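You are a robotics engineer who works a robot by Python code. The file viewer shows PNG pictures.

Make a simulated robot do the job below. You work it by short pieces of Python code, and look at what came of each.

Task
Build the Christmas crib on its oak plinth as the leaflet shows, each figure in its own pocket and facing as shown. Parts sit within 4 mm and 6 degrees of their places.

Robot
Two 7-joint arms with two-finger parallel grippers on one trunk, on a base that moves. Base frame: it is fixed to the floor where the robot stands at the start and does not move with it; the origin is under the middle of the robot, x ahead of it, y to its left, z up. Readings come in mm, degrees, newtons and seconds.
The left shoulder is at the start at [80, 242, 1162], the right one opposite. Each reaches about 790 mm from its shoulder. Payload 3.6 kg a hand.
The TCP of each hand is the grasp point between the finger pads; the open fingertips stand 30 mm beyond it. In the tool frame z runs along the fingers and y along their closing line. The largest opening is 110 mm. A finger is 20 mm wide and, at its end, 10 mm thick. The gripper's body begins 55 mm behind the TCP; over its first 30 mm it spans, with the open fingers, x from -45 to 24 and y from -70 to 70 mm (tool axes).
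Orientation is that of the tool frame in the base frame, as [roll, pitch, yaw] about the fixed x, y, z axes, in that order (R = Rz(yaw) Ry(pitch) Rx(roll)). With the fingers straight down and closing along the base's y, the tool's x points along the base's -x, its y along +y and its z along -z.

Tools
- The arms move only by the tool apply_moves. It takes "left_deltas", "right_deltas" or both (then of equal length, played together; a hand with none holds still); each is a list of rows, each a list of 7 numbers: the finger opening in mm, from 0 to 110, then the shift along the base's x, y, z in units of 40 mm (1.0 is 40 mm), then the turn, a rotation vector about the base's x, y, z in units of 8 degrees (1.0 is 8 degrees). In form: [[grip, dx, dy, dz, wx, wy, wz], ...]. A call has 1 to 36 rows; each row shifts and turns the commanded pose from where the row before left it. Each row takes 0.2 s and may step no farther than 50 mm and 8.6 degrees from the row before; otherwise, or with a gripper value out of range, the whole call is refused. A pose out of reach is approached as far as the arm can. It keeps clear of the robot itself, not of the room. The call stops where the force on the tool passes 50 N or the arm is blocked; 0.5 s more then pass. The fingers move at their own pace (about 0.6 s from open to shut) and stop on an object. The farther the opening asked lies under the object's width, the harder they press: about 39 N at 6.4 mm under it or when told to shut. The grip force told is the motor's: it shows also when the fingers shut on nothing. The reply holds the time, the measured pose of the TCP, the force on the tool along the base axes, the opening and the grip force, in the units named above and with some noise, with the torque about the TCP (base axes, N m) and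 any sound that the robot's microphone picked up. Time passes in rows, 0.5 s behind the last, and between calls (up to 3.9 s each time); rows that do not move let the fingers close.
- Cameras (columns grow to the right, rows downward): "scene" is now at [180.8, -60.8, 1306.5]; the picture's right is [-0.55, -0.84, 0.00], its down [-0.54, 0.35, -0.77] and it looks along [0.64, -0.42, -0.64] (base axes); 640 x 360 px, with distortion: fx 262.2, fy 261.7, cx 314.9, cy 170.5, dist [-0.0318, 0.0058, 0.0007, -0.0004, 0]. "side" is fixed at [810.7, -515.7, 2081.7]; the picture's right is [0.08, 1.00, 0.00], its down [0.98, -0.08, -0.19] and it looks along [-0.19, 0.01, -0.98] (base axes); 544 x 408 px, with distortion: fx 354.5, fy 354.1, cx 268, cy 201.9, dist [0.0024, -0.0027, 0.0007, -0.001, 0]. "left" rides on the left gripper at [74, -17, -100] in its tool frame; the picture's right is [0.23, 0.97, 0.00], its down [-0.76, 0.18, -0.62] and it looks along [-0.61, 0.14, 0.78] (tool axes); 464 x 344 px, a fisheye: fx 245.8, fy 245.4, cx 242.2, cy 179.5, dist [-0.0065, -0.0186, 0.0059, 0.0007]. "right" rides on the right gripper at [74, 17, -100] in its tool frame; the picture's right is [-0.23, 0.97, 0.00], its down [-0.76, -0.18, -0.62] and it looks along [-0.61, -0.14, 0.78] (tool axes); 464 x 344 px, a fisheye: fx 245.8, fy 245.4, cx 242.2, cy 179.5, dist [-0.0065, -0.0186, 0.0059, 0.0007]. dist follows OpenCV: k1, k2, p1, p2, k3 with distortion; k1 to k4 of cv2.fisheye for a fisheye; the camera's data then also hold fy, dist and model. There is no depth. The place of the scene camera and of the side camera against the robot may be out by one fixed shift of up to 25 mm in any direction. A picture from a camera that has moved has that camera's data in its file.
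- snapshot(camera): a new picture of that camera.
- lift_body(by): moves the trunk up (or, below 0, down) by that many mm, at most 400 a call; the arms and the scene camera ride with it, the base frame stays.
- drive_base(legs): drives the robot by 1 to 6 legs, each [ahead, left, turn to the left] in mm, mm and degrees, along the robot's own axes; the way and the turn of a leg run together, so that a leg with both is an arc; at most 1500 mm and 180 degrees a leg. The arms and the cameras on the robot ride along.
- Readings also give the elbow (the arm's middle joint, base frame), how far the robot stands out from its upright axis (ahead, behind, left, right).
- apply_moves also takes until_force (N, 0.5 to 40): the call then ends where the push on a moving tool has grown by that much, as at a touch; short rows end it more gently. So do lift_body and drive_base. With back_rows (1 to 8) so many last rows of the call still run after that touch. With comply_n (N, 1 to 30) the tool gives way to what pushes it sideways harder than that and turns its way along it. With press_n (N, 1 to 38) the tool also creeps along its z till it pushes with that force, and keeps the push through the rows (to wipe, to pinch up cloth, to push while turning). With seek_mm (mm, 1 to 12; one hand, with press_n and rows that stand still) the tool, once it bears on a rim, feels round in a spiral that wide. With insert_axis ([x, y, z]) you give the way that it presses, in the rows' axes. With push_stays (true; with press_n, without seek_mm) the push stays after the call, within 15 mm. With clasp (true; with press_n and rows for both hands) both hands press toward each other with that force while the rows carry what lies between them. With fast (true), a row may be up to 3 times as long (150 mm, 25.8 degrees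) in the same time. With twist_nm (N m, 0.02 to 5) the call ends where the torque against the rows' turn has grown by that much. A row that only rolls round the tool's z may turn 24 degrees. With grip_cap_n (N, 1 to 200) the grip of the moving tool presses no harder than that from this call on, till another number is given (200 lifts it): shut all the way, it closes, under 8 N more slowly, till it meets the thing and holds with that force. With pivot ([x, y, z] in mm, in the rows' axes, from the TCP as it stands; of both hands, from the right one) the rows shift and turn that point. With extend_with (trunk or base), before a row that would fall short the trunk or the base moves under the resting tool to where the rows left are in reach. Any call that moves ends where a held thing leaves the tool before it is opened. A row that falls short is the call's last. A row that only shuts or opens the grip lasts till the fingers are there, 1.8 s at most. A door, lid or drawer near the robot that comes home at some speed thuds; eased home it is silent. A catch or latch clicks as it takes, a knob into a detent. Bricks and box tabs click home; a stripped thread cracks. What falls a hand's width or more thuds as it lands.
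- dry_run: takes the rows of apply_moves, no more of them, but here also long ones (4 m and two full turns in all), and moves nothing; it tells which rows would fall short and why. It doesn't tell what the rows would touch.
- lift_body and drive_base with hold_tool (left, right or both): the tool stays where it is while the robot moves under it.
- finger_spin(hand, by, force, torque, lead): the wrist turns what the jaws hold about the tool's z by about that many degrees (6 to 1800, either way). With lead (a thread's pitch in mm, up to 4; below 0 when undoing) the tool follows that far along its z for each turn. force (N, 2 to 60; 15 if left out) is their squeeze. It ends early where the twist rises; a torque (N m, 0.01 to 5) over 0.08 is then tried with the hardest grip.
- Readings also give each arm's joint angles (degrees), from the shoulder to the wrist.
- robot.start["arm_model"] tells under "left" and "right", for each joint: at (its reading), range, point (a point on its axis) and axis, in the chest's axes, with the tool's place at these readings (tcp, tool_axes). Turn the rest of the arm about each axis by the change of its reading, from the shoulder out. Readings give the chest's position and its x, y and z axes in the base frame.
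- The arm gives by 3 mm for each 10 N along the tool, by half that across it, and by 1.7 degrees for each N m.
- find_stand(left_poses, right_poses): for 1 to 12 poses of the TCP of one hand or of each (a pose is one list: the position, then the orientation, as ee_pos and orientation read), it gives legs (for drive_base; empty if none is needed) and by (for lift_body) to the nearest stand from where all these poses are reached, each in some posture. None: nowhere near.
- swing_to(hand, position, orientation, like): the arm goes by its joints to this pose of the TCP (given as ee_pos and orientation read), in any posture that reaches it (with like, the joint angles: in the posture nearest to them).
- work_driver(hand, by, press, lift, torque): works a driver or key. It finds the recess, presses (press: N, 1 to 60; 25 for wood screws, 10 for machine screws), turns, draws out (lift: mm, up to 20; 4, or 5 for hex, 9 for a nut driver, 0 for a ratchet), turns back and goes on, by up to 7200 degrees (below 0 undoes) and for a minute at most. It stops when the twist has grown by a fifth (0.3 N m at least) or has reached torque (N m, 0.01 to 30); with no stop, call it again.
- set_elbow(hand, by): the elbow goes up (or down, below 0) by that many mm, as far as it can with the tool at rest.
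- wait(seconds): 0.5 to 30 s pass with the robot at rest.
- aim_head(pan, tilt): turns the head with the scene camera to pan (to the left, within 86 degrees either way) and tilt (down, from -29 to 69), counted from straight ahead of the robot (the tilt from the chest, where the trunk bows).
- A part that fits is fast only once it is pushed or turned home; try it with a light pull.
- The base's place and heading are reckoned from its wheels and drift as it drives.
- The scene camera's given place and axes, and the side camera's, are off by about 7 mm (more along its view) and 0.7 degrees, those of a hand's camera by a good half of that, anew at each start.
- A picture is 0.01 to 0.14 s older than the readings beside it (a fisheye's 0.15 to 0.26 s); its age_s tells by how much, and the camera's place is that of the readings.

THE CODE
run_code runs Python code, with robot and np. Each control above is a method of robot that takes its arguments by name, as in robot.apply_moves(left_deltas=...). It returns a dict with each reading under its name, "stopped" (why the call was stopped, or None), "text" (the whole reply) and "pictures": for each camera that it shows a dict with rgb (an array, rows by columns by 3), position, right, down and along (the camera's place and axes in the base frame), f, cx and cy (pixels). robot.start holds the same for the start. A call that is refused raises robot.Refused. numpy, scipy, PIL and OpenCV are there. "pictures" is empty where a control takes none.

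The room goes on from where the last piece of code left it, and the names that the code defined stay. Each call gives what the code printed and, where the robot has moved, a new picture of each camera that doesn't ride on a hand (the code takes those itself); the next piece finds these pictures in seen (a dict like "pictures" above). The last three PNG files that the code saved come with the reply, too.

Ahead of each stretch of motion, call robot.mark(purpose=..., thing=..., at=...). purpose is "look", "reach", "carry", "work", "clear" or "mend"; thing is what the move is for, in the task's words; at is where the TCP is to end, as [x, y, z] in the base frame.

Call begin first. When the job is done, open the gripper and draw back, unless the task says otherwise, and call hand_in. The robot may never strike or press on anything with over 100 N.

Request:
begin()

```text
The code runs in /workdir/runs/start0.
t: 0.0
left_ee_pos: [347.8, -3.8, 1097.5]
left_orientation: [-179.9, 0.1, 180.0]
left_force: [-1.0, 1.1, 0.8]
left_torque: [0.02, 0.0, 0.04]
left_grip_width: 109.9
left_grasp_force: 0.0
left_joint angles: [127.7, 13.3, -92.8, 112.0, 148.0, -100.7, 127.6]
left_elbow: [354.0, 283.4, 1306.9]
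right_ee_pos: [356.2, -443.8, 1089.8]
right_orientation: [-179.9, 0.1, -180.0]
right_force: [-0.6, 0.5, -0.6]
right_torque: [-0.03, 0.01, 0.03]
right_grip_width: 109.8
right_grasp_force: 0.0
right_joint angles: [55.9, 88.6, -22.2, 117.5, 159.1, -145.8, 88.7]
right_elbow: [111.6, -553.1, 1167.9]
trunk travel left (down, up): [-278.0, 485.0]
robot x, y, heading: [2.8, -0.6, 0.1]
stands out: [428.0, 270.0, 340.0, 618.0]
chest position: [62.2, -1.0, 1164.5]
chest axes: [[0.9857, 0.0, -0.1682], [0.0, 1.0, 0.0002], [0.1682, -0.0002, 0.9857]]
head pan, tilt: [-33.3, 40.0]
at 0 s; pictures: scene, side
```

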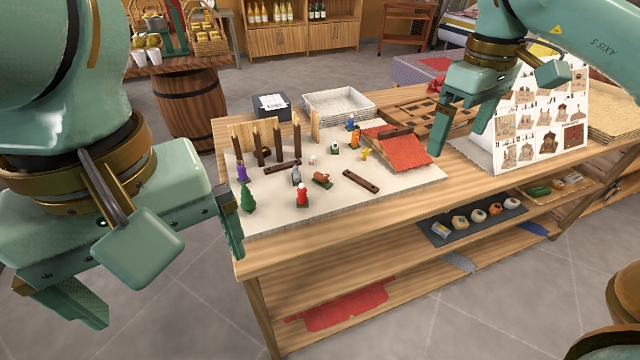

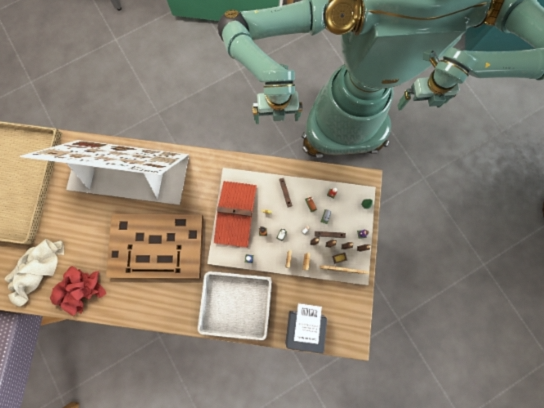

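```python
import numpy as np, cv2
from PIL import Image
print(robot.start.keys())
P=robot.start['pictures']
for k,v in P.items():
    print(k,{a:(b if a!='rgb' else b.shape) for a,b in v.items()})
print(robot.start['arm_model'])
def up(img,box,s,name):
    x0,y0,x1,y1=box
    c=img[y0:y1,x0:x1]
    c=cv2.resize(c,None,fx=s,fy=s,interpolation=cv2.INTER_CUBIC)
    Image.fromarray(c).save(name)
up(P['scene']['rgb'],(200,70,460,260),5,'a.png')
up(P['scene']['rgb'],(440,30,640,200),6,'b.png')
up(P['side']['rgb'],(90,150,400,360),4,'c.png')
```

```text
dict_keys(['stopped', 'text', 't', 'left_ee_pos', 'left_orientation', 'left_force', 'left_torque', 'left_grip_width', 'left_grasp_force', 'left_joint angles', 'left_elbow', 'right_ee_pos', 'right_orientation', 'right_force', 'right_torque', 'right_grip_width', 'right_grasp_force', 'right_joint angles', 'right_elbow', 'trunk travel left (down, up)', 'robot x, y, heading', 'stands out', 'chest position', 'chest axes', 'head pan, tilt', 'pictures', 'arm_model'])
scene {'position': array([ 180.8,  -60.8, 1306.5]), 'right': array([-5.484e-01, -8.362e-01,  1.000e-04]), 'down': array([-0.5383,  0.353 , -0.7653]), 'along': array([ 0.6399, -0.4197, -0.6437]), 'f': 262.2, 'cx': 314.9, 'cy': 170.5, 'fy': 261.7, 'dist': array([-0.0318,  0.0058,  0.0007, -0.0004,  0.    ]), 'model': 'radial', 'age_s': 0.053, 'rgb': (360, 640, 3)}
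right {'position': array([ 282.1, -426.5, 1190.1]), 'right': array([ 2.273e-01,  9.739e-01, -6.000e-04]), 'down': array([ 0.762 , -0.1775,  0.6227]), 'along': array([ 0.6063, -0.142 , -0.7824]), 'f': 245.8, 'cx': 242.2, 'cy': 179.5, 'fy': 245.4, 'dist': array([-0.0065, -0.0186,  0.0059,  0.0007]), 'model': 'fisheye', 'age_s': 0.169, 'rgb': (344, 464, 3)}
left {'position': array([ 274.1,  -21.2, 1197. ]), 'right': array([-2.265e-01,  9.740e-01,  1.000e-04]), 'down': array([0.7621, 0.1772, 0.6227]), 'along': array([ 0.6064,  0.1412, -0.7825]), 'f': 245.8, 'cx': 242.2, 'cy': 179.5, 'fy': 245.4, 'dist': array([-0.0065, -0.0186,  0.0059,  0.0007]), 'model': 'fisheye', 'age_s': 0.172, 'rgb': (344, 464, 3)}
side {'position': array([ 810.7, -515.7, 2081.7]), 'right': array([0.0766, 0.9971, 0.    ]), 'down': array([ 0.978 , -0.0752, -0.1946]), 'along': array([-0.194 ,  0.0149, -0.9809]), 'f': 354.5, 'cx': 268.0, 'cy': 201.9, 'fy': 354.1, 'dist': array([ 0.0024, -0.0027,  0.0007, -0.001 ,  0.    ]), 'model': 'radial', 'age_s': 0.096, 'rgb': (408, 544, 3)}
{'left': {'at': [127.75, 13.33, -92.8, 112.02, 147.99, -100.67, 127.58], 'range': [[-66.0, 170.0], [-23.0, 147.0], [-147.0, 147.0], [2.0, 144.0], [-164.0, 164.0], [-164.0, 164.0], [-172.0, 172.0]], 'point': [[19.4, 173.9, 0.2], [19.4, 242.0, 0.1], [91.4, 263.5, 55.9], [265.6, 285.6, 189.1], [280.2, 190.2, 194.5], [262.2, -3.2, 169.4], [271.4, -3.2, 115.1]], 'axis': [[0.0, -1.0, 0.0002], [-0.6125, 0.0002, 0.7904], [-0.7692, -0.2306, -0.596], [0.6029, 0.0473, -0.7964], [0.092, 0.9875, 0.1283], [-0.7604, 0.5283, 0.3776], [-0.1679, 0.0004, 0.9858]], 'slides': [False, False, False, False, False, False, False], 'tcp': [294.1, -3.3, -17.9], 'tool_axes': [[-0.9858, 0.0001, -0.1679], [0.0002, 1.0, -0.0003], [0.1679, -0.0004, -0.9858]]}, 'right':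 {'at': [55.93, 88.56, -22.22, 117.47, 159.06, -145.83, 88.68], 'range': [[-66.0, 170.0], [-23.0, 147.0], [-147.0, 147.0], [2.0, 144.0], [-164.0, 164.0], [-164.0, 164.0], [-172.0, 172.0]], 'point': [[19.4, -173.4, 0.2], [19.4, -241.5, 0.2], [21.4, -335.0, -1.1], [50.1, -553.1, 12.1], [129.0, -535.5, 65.2], [271.6, -443.6, 163.0], [280.8, -443.7, 108.8]], 'axis': [[0.0, -1.0, 0.0002], [-0.5598, -0.0002, -0.8287], [0.0208, -0.9997, -0.0139], [-0.5552, -0.0231, 0.8314], [0.7281, 0.4696, 0.4992], [0.9376, -0.0195, -0.3472], [0.1684, -0.0015, -0.9857]], 'slides': [False, False, False, False, False, False, False], 'tcp': [303.6, -443.9, -24.3], 'tool_axes': [[-0.9857, -0.0014, -0.1684], [-0.0011, 1.0, -0.0017], [0.1684, -0.0015, -0.9857]]}}
at 0 s; pictures: a.png, b.png, c.png
```

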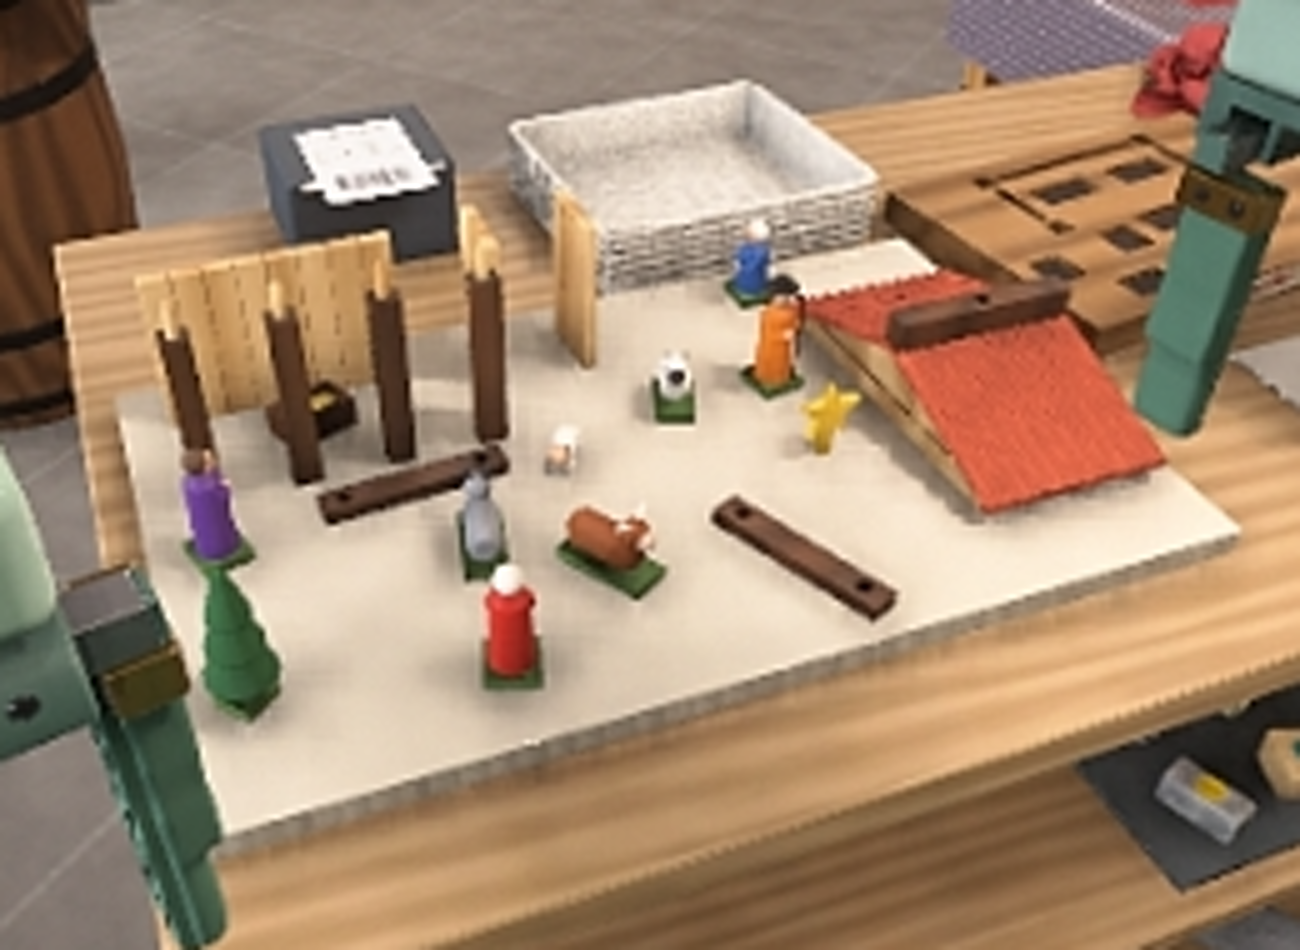

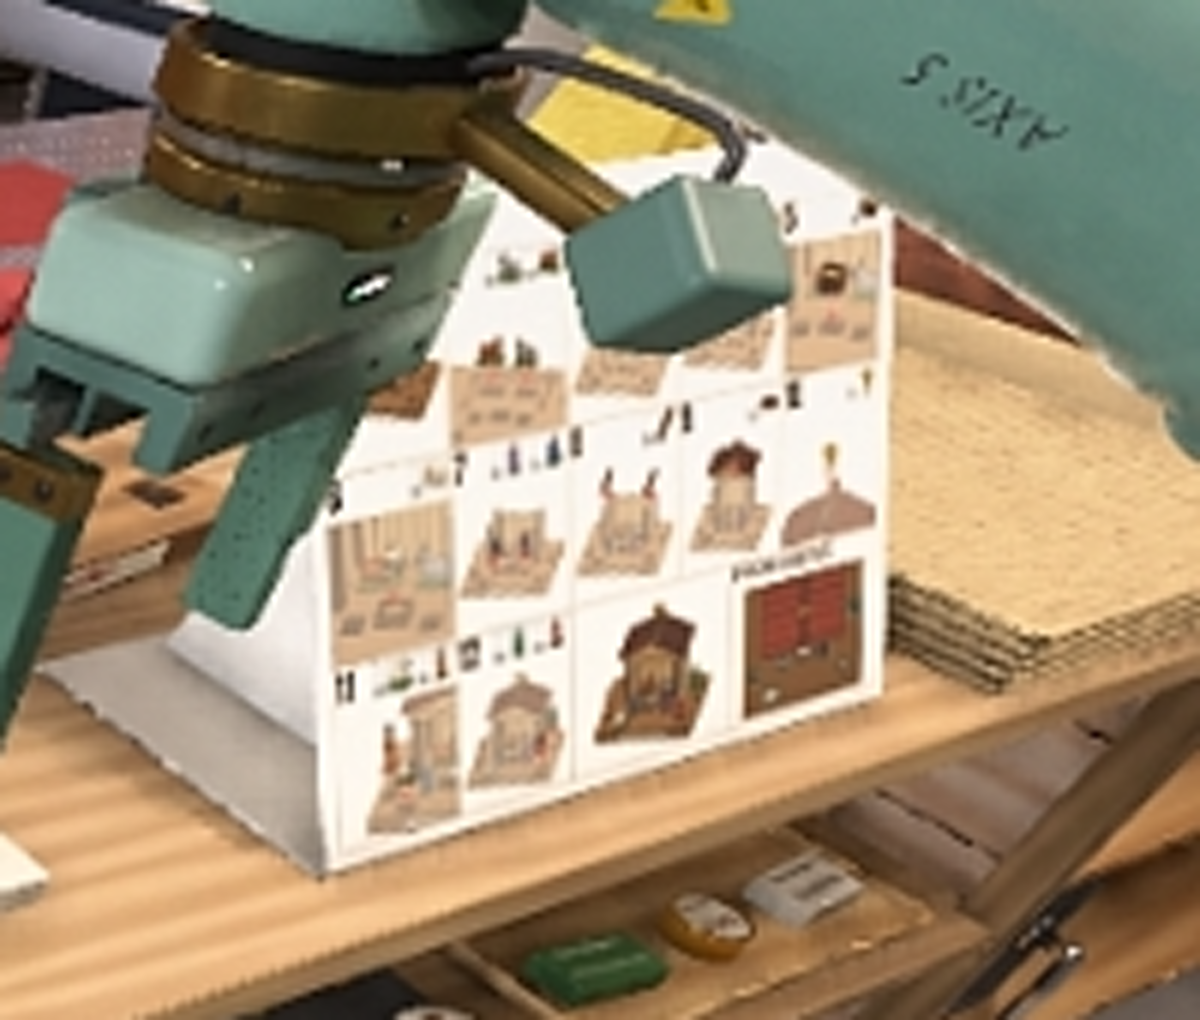

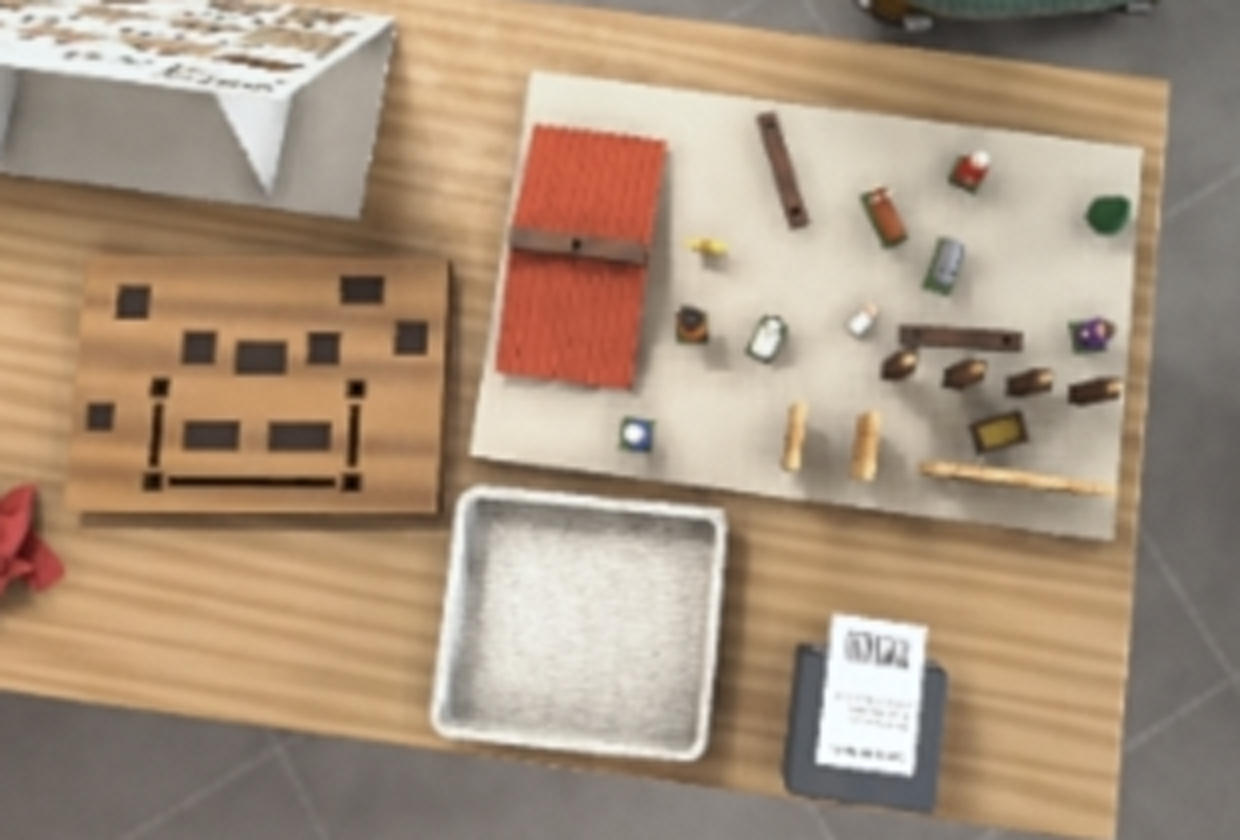

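```python
from scipy.spatial.transform import Rotation as Rot
def Rm(c): return np.array([c['right'],c['down'],c['along']])
def Kof(c): return np.array([[c['f'],0,c['cx']],[0,c.get('fy',c['f']),c['cy']],[0,0,1.]])
def proj(c,X):
    X=np.atleast_2d(np.array(X,float))
    Y=(X-c['position'])@Rm(c).T
    if c['model']=='fisheye':
        r=np.hypot(Y[:,0],Y[:,1]); th=np.arctan2(r,Y[:,2]); k=c['dist']
        td=th*(1+k[0]*th**2+k[1]*th**4+k[2]*th**6+k[3]*th**8)
        s=td/np.maximum(r,1e-9)
        return np.c_[c['f']*Y[:,0]*s+c['cx'],c['fy']*Y[:,1]*s+c['cy']]
    x=Y[:,0]/Y[:,2]; y=Y[:,1]/Y[:,2]; k1,k2,p1,p2,k3=c['dist']
    r2=x*x+y*y; f=1+k1*r2+k2*r2**2+k3*r2**3
    xd=x*f+2*p1*x*y+p2*(r2+2*x*x); yd=y*f+p1*(r2+2*y*y)+2*p2*x*y
    return np.c_[c['f']*xd+c['cx'],c['fy']*yd+c['cy']]
def ray(c,uv):
    uv=np.array(uv,float).reshape(-1,1,2)
    if c['model']=='fisheye':
        xd=(uv[:,0,0]-c['cx'])/c['f']; yd=(uv[:,0,1]-c['cy'])/c['fy']
        td=np.hypot(xd,yd); th=td.copy(); k=c['dist']
        for _ in range(20):
            th=td/(1+k[0]*th**2+k[1]*th**4+k[2]*th**6+k[3]*th**8)
        s=np.sin(th)/np.maximum(td,1e-9)
        d=np.c_[xd*s,yd*s,np.cos(th)]
    else:
        n=cv2.undistortPoints(uv,Kof(c),np.array(c['dist'],float)).reshape(-1,2)
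        d=np.c_[n,np.ones(len(n))]
    d=d@Rm(c)
    return d/np.linalg.norm(d,axis=1,keepdims=True)
def onz(c,uv,z):
    d=ray(c,uv); t=(z-c['position'][2])/d[:,2]
    return c['position']+d*t[:,None]
def tri(obs):
    A=np.zeros((3,3)); b=np.zeros(3)
    for c,uv in obs:
        d=ray(c,uv)[0]; M=np.eye(3)-np.outer(d,d); A+=M; b+=M@c['position']
    X=np.linalg.solve(A,b)
    res=[np.round(proj(c,X)[0]-np.array(uv),1) for c,uv in obs]
    return X,res
def save(img,name,s=1):
    if s!=1: img=cv2.resize(img,None,fx=s,fy=s,interpolation=cv2.INTER_CUBIC)
    Image.fromarray(img).save(name)
np.set_printoptions(suppress=True,precision=2,linewidth=160)
save(P['left']['rgb'],'a.png',2.5); save(P['right']['rgb'],'b.png',2.5)
sc=P['scene']; sd=P['side']
pairs={'mat near left':((200+222/5,70+838/5),(90+1142/4,150+148/4)),
'mat near right':((200+1238/5,70+530/5),(90+531/4,150+72/4)),
'mat far left':((200+120/5,70+398/5),(90+1114/4,150+540/4)),
'mat far right':((200+900/5,70+240/5),(90+472/4,150+457/4)),
'table far left':((200+57/5,70+245/5),(369.5,359)),
'table near left':((237,276),(90+1168/4,150+80/4)),
'leaflet bl':((440+325/6,30+875/6),(90+393/4,150+18/4)),
}
for k,(a,b) in pairs.items(): print(k,tri([(sc,a),(sd,b)]))
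```

```text
mat near left (array([ 539.53, -113.06,  845.8 ]), [array([-2.5,  0. ]), array([-1.4, -0.4])])
mat near right (array([ 426.89, -651.55,  841.59]), [array([-0.3, -0. ]), array([-0.1, -0.1])])
mat far left (array([ 878.12, -182.1 ,  843.92]), [array([-1.5, -0.1]), array([-1.3, -0.3])])
mat far right (array([ 765.17, -722.74,  840.49]), [array([-1.2,  0. ]), array([-0.9, -0.8])])
table far left (array([1114.72, -208.25,  832.36]), [array([-1.6, -0.2]), array([-1.7, -0.5])])
table near left (array([475.  , -72.14, 828.78]), [array([-1.1,  0.1]), array([-0.6, -0.1])])
leaflet bl (array([ 361.12, -777.43,  829.91]), [array([-0.5, -0. ]), array([-0.2, -0.2])])
at 0 s; pictures: a.png, b.png
```

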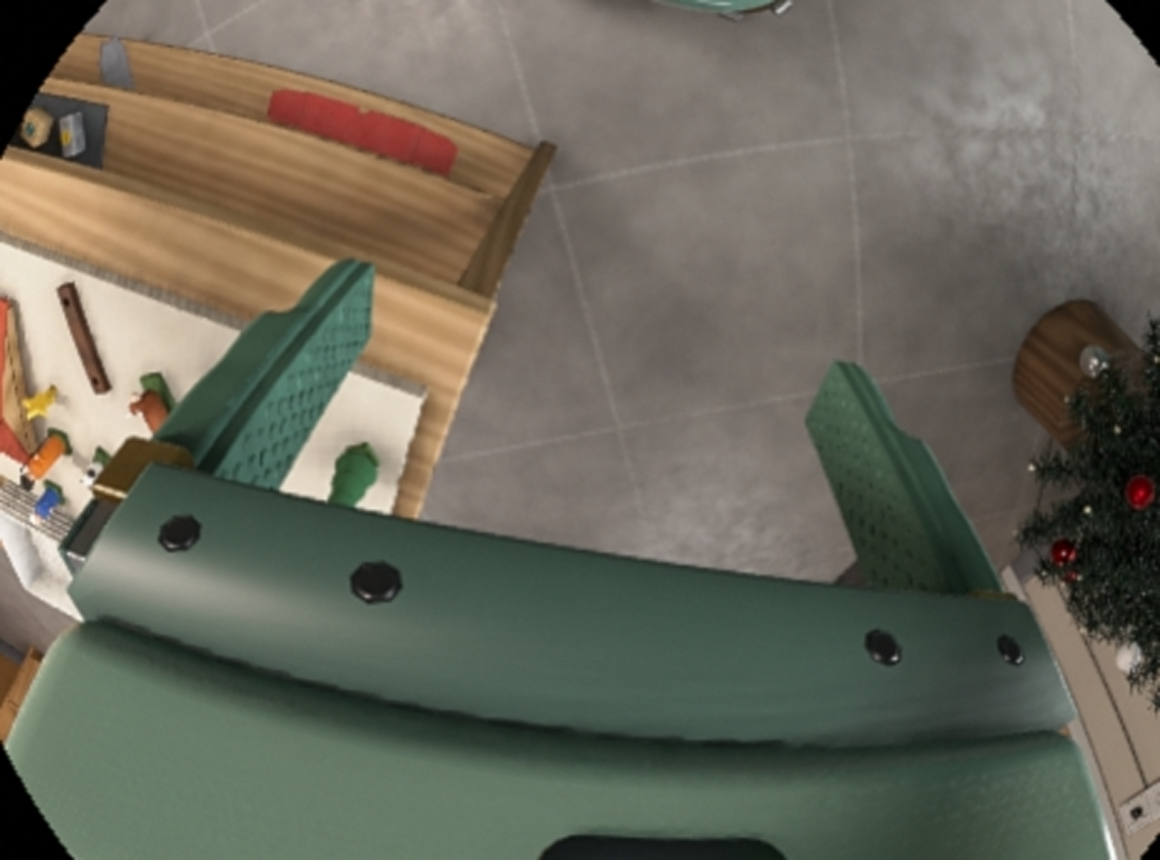

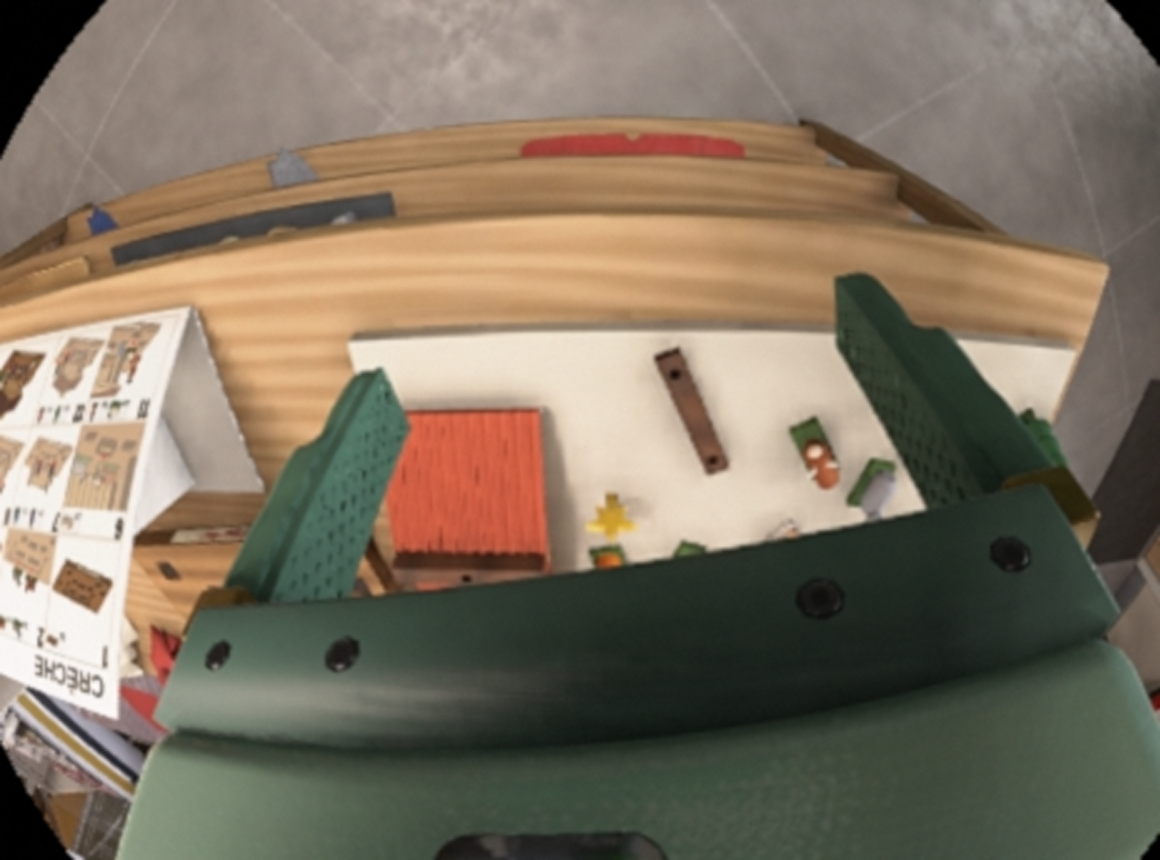

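```python
def S4(u,v): return (90+(u+.5)/4-.5,150+(v+.5)/4-.5)
def C5(u,v): return (200+(u+.5)/5-.5,70+(v+.5)/5-.5)
print('plinth far left',tri([(sc,C5(888,192)),(sd,S4(436,511))]))
print('hole BL',tri([(sc,C5(986,181)),(sd,S4(351,483))]))
print('hole FL',tri([(sc,C5(1059,228)),(sd,S4(357,388))]))
print('hole BR',tri([(sc,C5(1140,138)),(sd,S4(152,481))]))
print(onz(sd,[S4(90,255),S4(446,260),S4(436,511),S4(66,512)],860))
print('leaflet tl',tri([(P['right'],(118/2.5,716/2.5)),(sd,S4(290,99))]))
print('leaflet tr',tri([(sc,(440+897/6,30+80/6)),(sd,(20.5,157))]))
print('leaflet br',onz(sc,[(440+884/6,30+692/6)],830))
def ortho(c,z,x0,x1,y0,y1,s,origin=(0,0),ang=0):
    # picture: up = +x(local), left=+y(local)
    xs=np.arange(x1,x0,-1/s); ys=np.arange(y1,y0,-1/s)
    Y,X=np.meshgrid(ys,xs); a=np.radians(ang)
    Xw=origin[0]+X*np.cos(a)-Y*np.sin(a); Yw=origin[1]+X*np.sin(a)+Y*np.cos(a)
    uv=proj(c,np.c_[Xw.ravel(),Yw.ravel(),np.full(X.size,z)]).astype(np.float32)
    return cv2.remap(c['rgb'],uv[:,0].reshape(X.shape),uv[:,1].reshape(X.shape),cv2.INTER_CUBIC)
def grid(img,x0,x1,y0,y1,s,step=100,col=(0,200,255)):
    img=img.copy()
    for x in range(int(np.ceil(x0/step))*step,int(x1)+1,step):
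        r=int((x1-x)*s); cv2.line(img,(0,r),(img.shape[1],r),col,1); cv2.putText(img,str(x),(2,r-2),0,.45,(0,0,255),1)
    for y in range(int(np.ceil(y0/step))*step,int(y1)+1,step):
        r=int((y1-y)*s); cv2.line(img,(r,0),(r,img.shape[0]),col,1); cv2.putText(img,str(y),(r+2,12),0,.45,(0,0,255),1)
    return img
save(grid(ortho(sd,845,200,1150,-1400,100,1),200,1150,-1400,100,1),'a.png')
save(grid(ortho(sd,100,-400,1000,-1500,700,.6),-400,1000,-1500,700,.6),'b.png')
```

```text
plinth far left (array([ 808.97, -751.94,  854.04]), [array([-0.3,  0. ]), array([-0.3, -0.2])])
hole BL (array([ 779.24, -823.23,  856.35]), [array([-0.7,  0. ]), array([-0.5, -0.5])])
hole FL (array([ 699.87, -815.76,  854.39]), [array([-0.4,  0. ]), array([-0.3, -0.3])])
hole BR (array([ 765.58, -990.11,  855.99]), [array([-0.2,  0. ]), array([-0.2, -0.2])])
[[  568.01 -1041.91   860.  ]
 [  596.34  -733.07   860.  ]
 [  809.8   -749.91   860.  ]
 [  786.48 -1059.92   860.  ]]
leaflet tl (array([ 507.98, -801.73, 1083.63]), [array([-0., -0.]), array([-0.,  0.])])
leaflet tr (array([  425.84, -1201.88,  1108.02]), [array([-3. ,  0.8]), array([-1.3, -2.1])])
leaflet br [[  269.87 -1196.14   830.  ]]
at 0 s; pictures: a.png, b.png
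```

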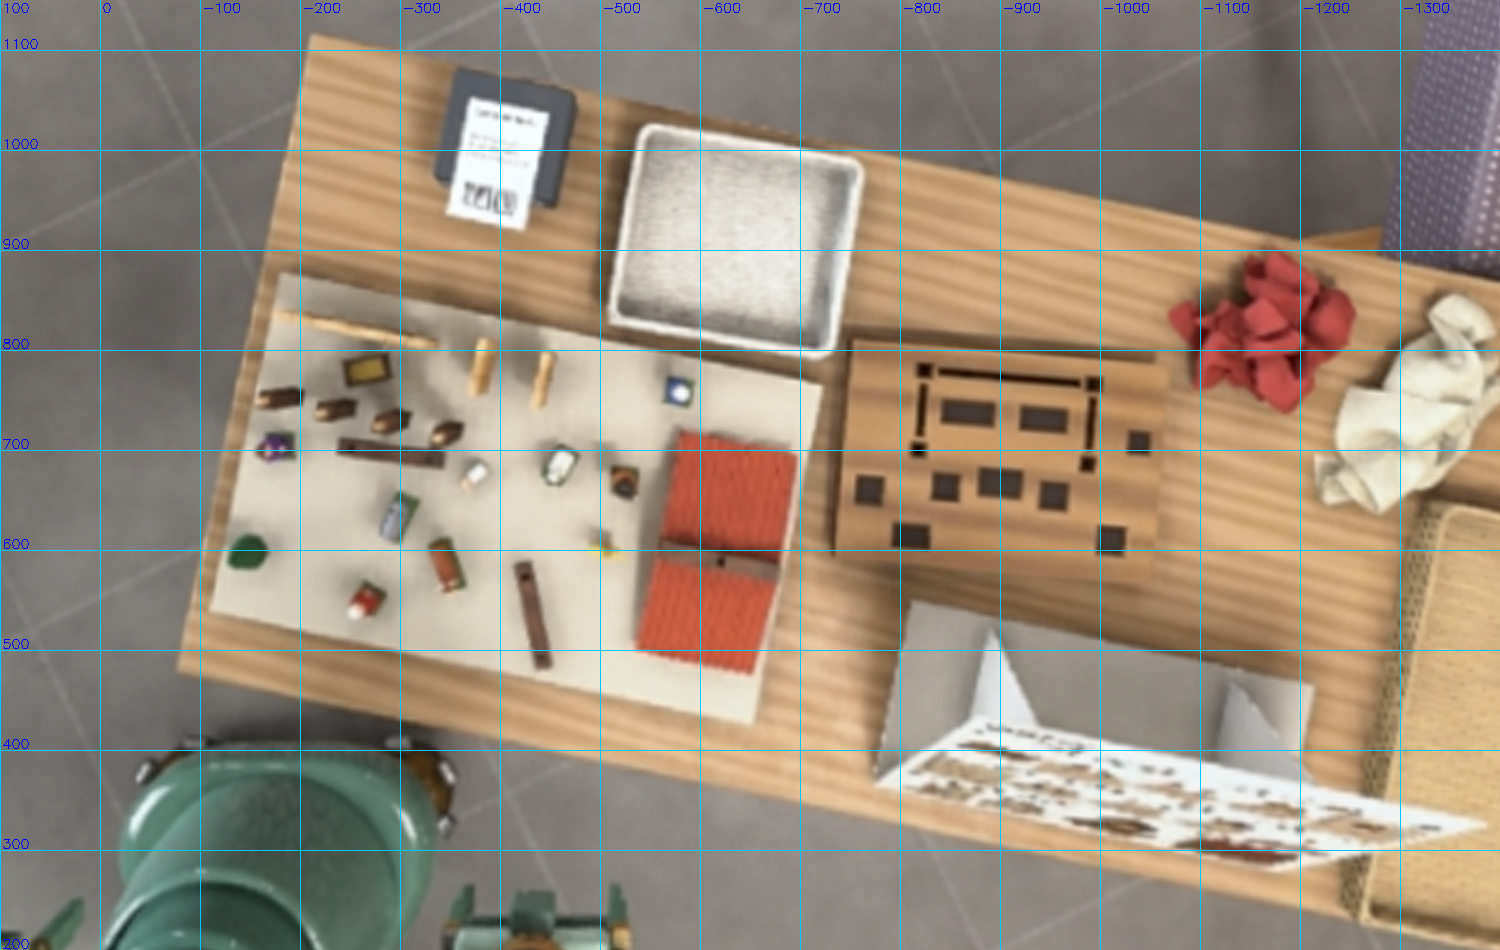

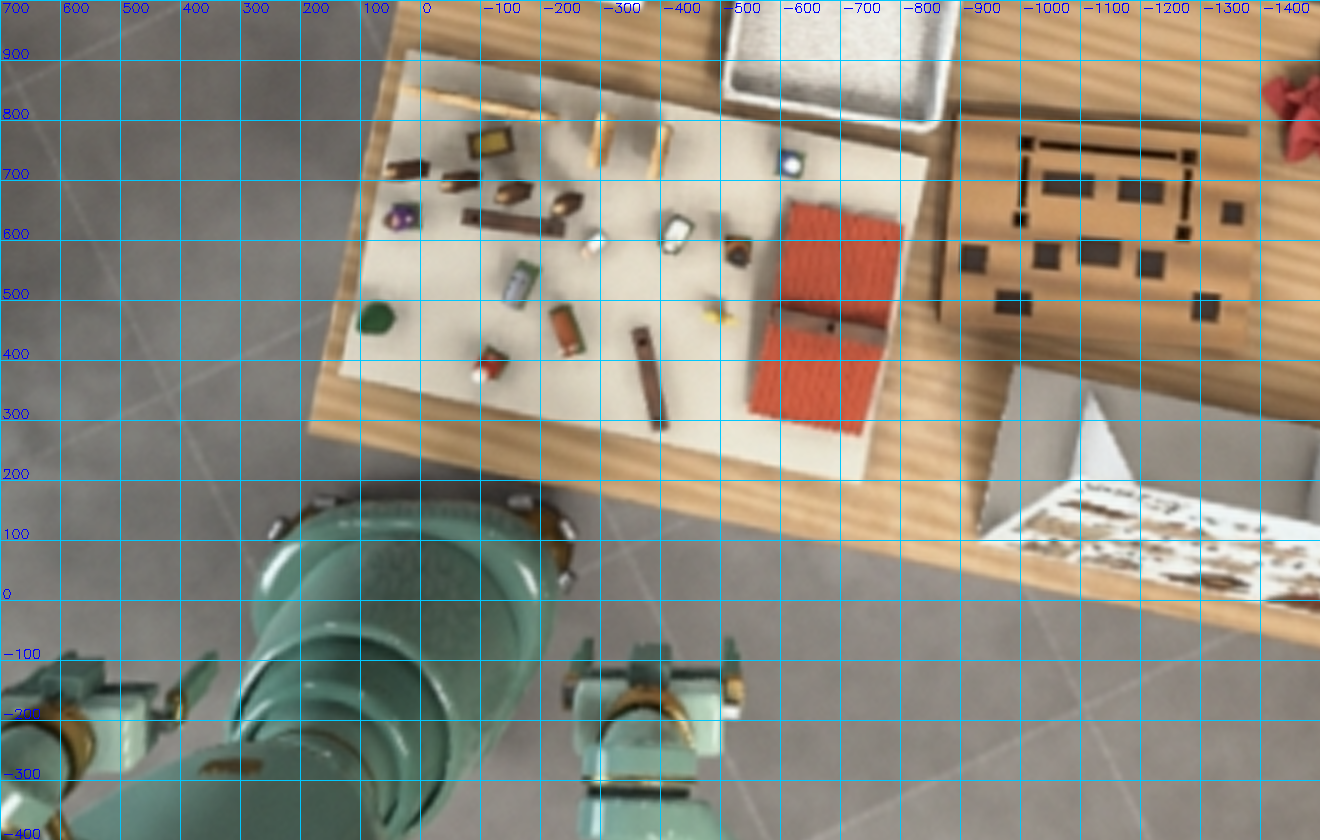

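```python
import time
print([m for m in dir(robot) if not m.startswith('_')])
def fs(**k):
    try:
        r=robot.find_stand(**k); print(r['text'] if isinstance(r,dict) else r); return r
    except Exception as e: print('ERR',e)
o=[180,0,175]
r=fs(right_poses=[[765,-990,960]+o,[779,-823,960]+o,[610,-1008,900]+o,[707,-1035,900]+o])
print(r)
fs(right_poses=[[765,-990,960]+o,[779,-823,960]+o,[610,-1008,900]+o,[707,-1035,900]+o,[585,-345,880]+o,[635,-300,880]+o])
fs(right_poses=[[765,-990,960]+o,[779,-823,960]+o,[610,-1008,900]+o,[707,-1035,900]+o,[585,-345,880]+o,[820,-255,930]+o,[752,-195,930]+o,[598,-148,900]+o])
fs(left_poses=[[765,-990,960]+o,[779,-823,960]+o,[610,-1008,900]+o,[707,-1035,900]+o,[585,-345,880]+o,[820,-255,930]+o,[752,-195,930]+o,[598,-148,900]+o])
```

```text
['Refused', 'start']
legs: [[75.0, -675.0, 0.0], [0.0, 0.0, 30.0]]
by: -100.0
{'stopped': None, 'text': 'legs: [[75.0, -675.0, 0.0], [0.0, 0.0, 30.0]]\nby: -100.0', 'legs': [[75.0, -675.0, 0.0], [0.0, 0.0, 30.0]], 'by': -100.0, 'pictures': {}}
legs: [[150.0, -450.0, 0.0], [0.0, 0.0, 30.0]]
by: -100.0
legs: [[150.0, -450.0, 0.0], [0.0, 0.0, 30.0]]
by: -100.0
legs: [[150.0, -450.0, 0.0], [0.0, 0.0, -90.0]]
by: -100.0
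at 0 s; pictures: scene, side
```

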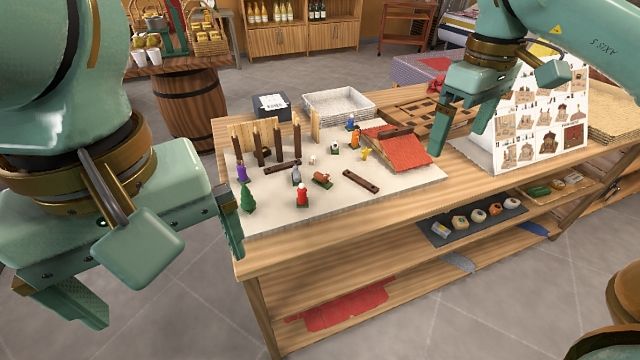

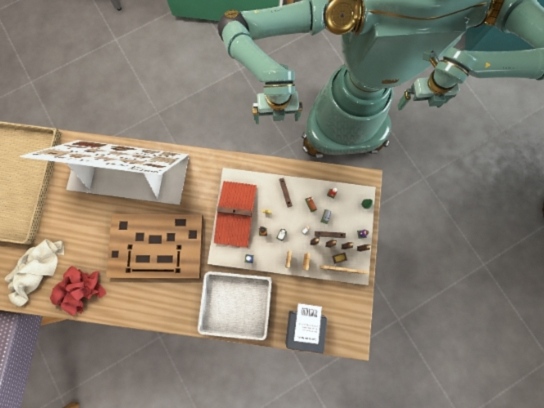

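```python
st=robot.start
p0=np.array(st['right_ee_pos'])
for x in [650,700,750,800,850,900,950,1000]:
    d=(np.array([x,-242,950])-p0)/40
    try:
        r=robot.dry_run(right_deltas=[[110,*d,0,0,0]])
        print(x,r['text'])
    except Exception as e: print(x,'ERR',e)
```

```text
650 every row is in reach
700 right hand would fall short: row 1 (row 1: the arm is stretched; short by 20.0 mm and 0.0 degrees; the last pose is in reach with the trunk moved by -50.0 mm; with extend_with the robot looks for a place from which the rows are in reach)
750 right hand would fall short: row 1 (row 1: the arm is stretched; short by 79.0 mm and 0.0 degrees; no clear posture reaches the last pose from here; it does with the base 100.0 mm ahead and 0.0 to the left and the trunk moved by -150.0; with extend_with the robot looks for a place from which the rows are in reach)
800 right hand would fall short: row 1 (row 1: the arm is stretched; short by 136.0 mm and 0.0 degrees; no clear posture reaches the last pose from here; it does with the base 200.0 mm ahead and 0.0 to the left; with extend_with the robot looks for a place from which the rows are in reach)
850 right hand would fall short: row 1 (row 1: the arm is stretched; short by 191.0 mm and 0.0 degrees; no clear posture reaches the last pose from here; it does with the base 200.0 mm ahead and 0.0 to the left and the trunk moved by -150.0; with extend_with the robot looks for a place from which the rows are in reach)
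900 right hand would fall short: row 1 (row 1: the arm is stretched; short by 246.0 mm and 0.0 degrees; no clear posture reaches the last pose from here; it does with the base 300.0 mm ahead and 0.0 to the left; with extend_with the robot looks for a place from which the rows are in reach)
950 right hand would fall short: row 1 (row 1: the arm is stretched; short by 300.0 mm and 0.0 degrees; no clear posture reaches the last pose from here; it does with the base 300.0 mm ahead and 0.0 to the left and the trunk moved by -150.0; with extend_with the robot looks for a place from which the rows are in reach)
1000 right hand would fall short: row 1 (row 1: the arm is stretched; short by 352.0 mm and 0.0 degrees; no clear posture reaches the last pose from here; it does with the base 450.0 mm ahead and 0.0 to the left; with extend_with the robot looks for a place from which the rows are in reach)
at 0 s; pictures: scene, side
```

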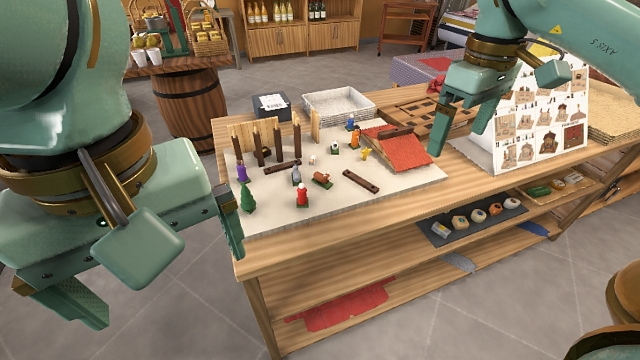

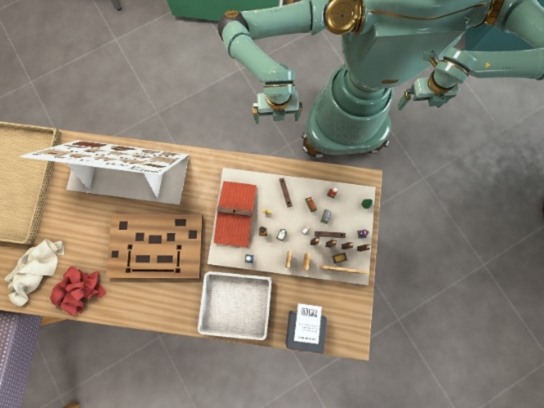

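```python
TO=np.array([475.,-72.]); TA=np.radians(-11.6)
TU=np.array([np.cos(TA),np.sin(TA)]); TV=np.array([-np.sin(TA),np.cos(TA)])
def toT(p): p=np.array(p,float); return np.r_[(p[:2]-TO)@TU,(p[:2]-TO)@TV,p[2:]]
def frT(q): q=np.array(q,float); return np.r_[TO+q[0]*TU+q[1]*TV,q[2:]]
up(sc['rgb'],(220,180,640,360),3,'a.png')
up(sd['rgb'],(200,0,544,180),4,'b.png')
L=P['left']; R=P['right']
for nm,obs in {'corner':[(L,(496/2.5,300/2.5)),(R,(1108/2.5,267/2.5))],
 'leg foot':[(L,(555/2.5,146/2.5)),(R,(803/2.5,120/2.5))],
 'red cloth':[(L,(456/2.5,150/2.5)),(R,(743/2.5,148/2.5)),(sc,(285,320))],
 'slate':[(L,(108/2.5,105/2.5)),(R,(390/2.5,193/2.5)),(sc,(436,248))],
 'mat nl':[(L,(427/2.5,395/2.5)),(R,(1076/2.5,350/2.5))],
 'mat nr':[(R,(350/2.5,342/2.5)),(sd,S4(531,72))],
 }.items():
    X,res=tri(obs); print(nm,X,toT(X),res)
for uv in [(235,279),(300,258),(400,226),(500,193),(600,161)]: print(toT(onz(sc,[uv],830)[0]))
for uv in [(383,170),(300,160),(200,148),(100,137),(10,123)]: print(toT(onz(sd,[uv],830)[0]))
```

```text
corner [469.94 -55.28 815.85] [ -8.31  15.36 815.85] [array([-1.2,  5.1]), array([-0.5, -4.4])]
leg foot [515.86 -69.15 -68.42] [ 39.45  11.   -68.42] [array([ 0. , -0.2]), array([0. , 0.1])]
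red cloth [ 534.34 -217.82  169.56] [  87.45 -130.91  169.56] [array([0.2, 6.3]), array([7.7, 5.3]), array([14. ,  8.5])]
slate [ 393.26 -725.83  467.43] [  51.4  -656.91  467.43] [array([-1.9,  0.2]), array([-0.5,  0.7]), array([-1.6,  2.1])]
mat nl [540.31 -93.9  834.03] [ 68.38  -8.32 834.03] [array([-0.3,  1.8]), array([-0.3, -1.7])]
mat nr [ 425.19 -649.79  829.29] [  67.39 -576.    829.29] [array([-2.7, -0.4]), array([1.1, 0.7])]
[ -6.13   2.22 830.  ]
[  -9.07 -127.51  830.  ]
[ -16.68 -364.21  830.  ]
[ -25.76 -671.11  830.  ]
[  -42.57 -1084.61   830.  ]
[  0.25   5.29 830.  ]
[   0.47 -300.97  830.  ]
[   0.81 -674.15  830.  ]
[    4.89 -1050.89   830.  ]
[   -7.6  -1398.02   830.  ]
at 0 s; pictures: a.png, b.png
```

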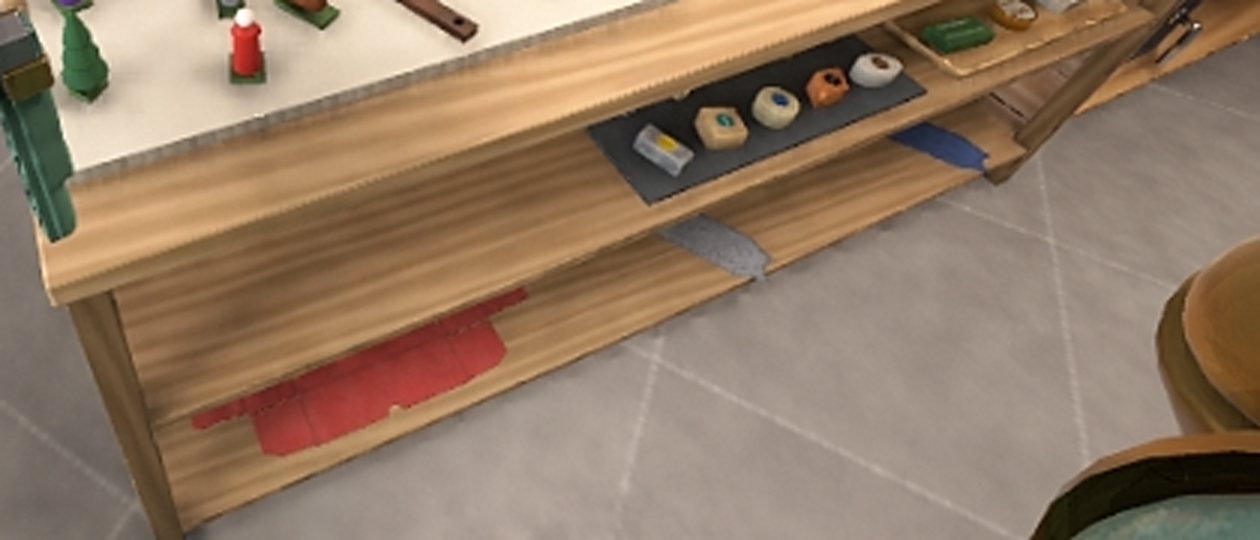

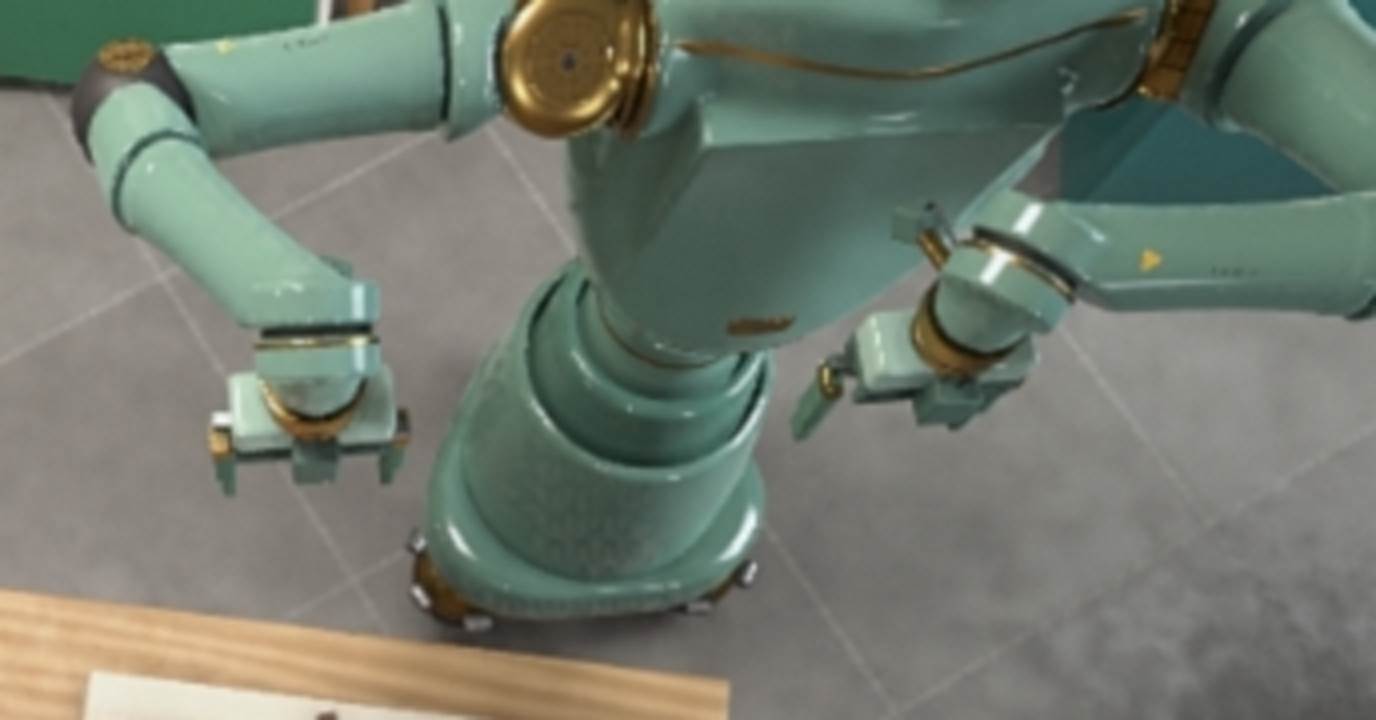

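```python
print('green thing',[toT(onz(sd,[uv],z)[0]) for uv in [(172,15),(222,22)] for z in (0,)])
LAST={}
def keep(r):
    for k,v in r.items():
        if k not in('pictures','text'): LAST[k]=v
    return r
keep(robot.start)
def Rof(o): return Rot.from_euler('xyz',o,degrees=True).as_matrix()
def pose(h,r=None):
    r=r or LAST
    return np.array(r[h+'_ee_pos'],float),Rof(r[h+'_orientation'])
tg=frT([-400,-450])
robot.mark(purpose='look',thing='leaflet',at=[float(x) for x in frT([-44,-894,1090])])
r=keep(robot.drive_base(legs=[[float(tg[0]-2.8),float(tg[1]+0.6),-11.7]]))
print(tg); print(r['text']); print(r['pictures'].keys())
```

```text
green thing [array([-1176.89, -1214.78,     0.  ]), array([-1166.54,  -875.5 ,     0.  ])]
[  -7.32 -432.38]
t: 3.4
left_ee_pos: [284.8, -495.5, 1097.6]
left_orientation: [179.9, 0.1, 168.8]
left_force: [-0.1, 0.1, 0.2]
left_torque: [-0.03, -0.04, 0.0]
left_grip_width: 109.9
left_grasp_force: 0.1
left_joint angles: [127.8, 13.3, -92.8, 112.0, 148.0, -100.7, 127.6]
left_elbow: [345.4, -213.9, 1308.5]
right_ee_pos: [207.4, -930.1, 1089.4]
right_orientation: [-179.9, 0.1, 168.9]
right_force: [-0.2, 0.2, 0.9]
right_torque: [-0.05, -0.01, 0.04]
right_grip_width: 109.8
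right_grasp_force: 0.0
right_joint angles: [55.9, 88.6, -22.2, 117.4, 159.1, -145.8, 88.6]
right_elbow: [-51.4, -988.6, 1168.6]
trunk travel left (down, up): [-278.0, 485.0]
robot x, y, heading: [-59.8, -425.4, -11.1]
stands out: [428.0, 276.0, 341.0, 617.0]
chest position: [4.7, -437.3, 1165.5]
chest axes: [[0.967, -0.1914, -0.168], [0.1941, 0.981, -0.0006], [0.165, -0.032, 0.9858]]
head pan, tilt: [-33.3, 40.0]
dict_keys([])
at 3 s; pictures: scene, side
```

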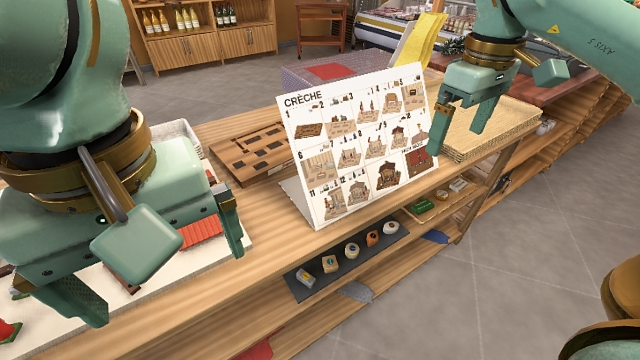

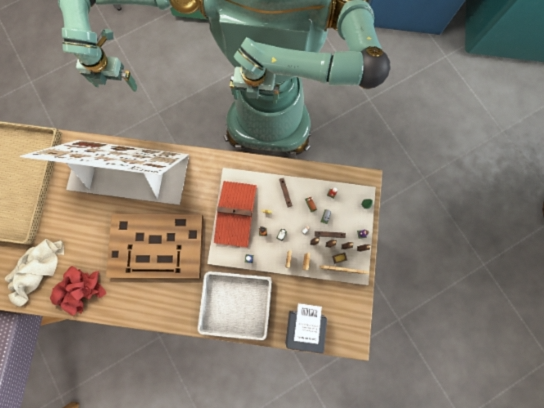

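```python
def snap(cam,n=1):
    cs=[robot.snapshot(camera=cam)['pictures'][cam] for _ in range(n)]
    c=dict(cs[-1])
    if n>1:
        c['rgb']=np.clip(np.mean([x['rgb'].astype(np.float32) for x in cs],0)+.5,0,255).astype(np.uint8)
        for k in('position','right','down','along'): c[k]=np.mean([x[k] for x in cs],0)
        c['spread']=np.std([x['position'] for x in cs],0)
    return c
r=robot.snapshot(camera='scene'); print(r.keys(), r['text'])
sc1=snap('scene',6); print(sc1['spread'],sc1['position'])
up(sc1['rgb'],(265,50,445,240),6,'a.png')
sd1=snap('side',6)
rc=snap('right',3); save(rc['rgb'],'b.png',2.5)
```

```text
dict_keys(['stopped', 'text', 'taken', 'pictures']) taken
[0. 0. 0.] [ 109.9 -519.2 1306.6]
at 3 s; pictures: a.png, b.png
```

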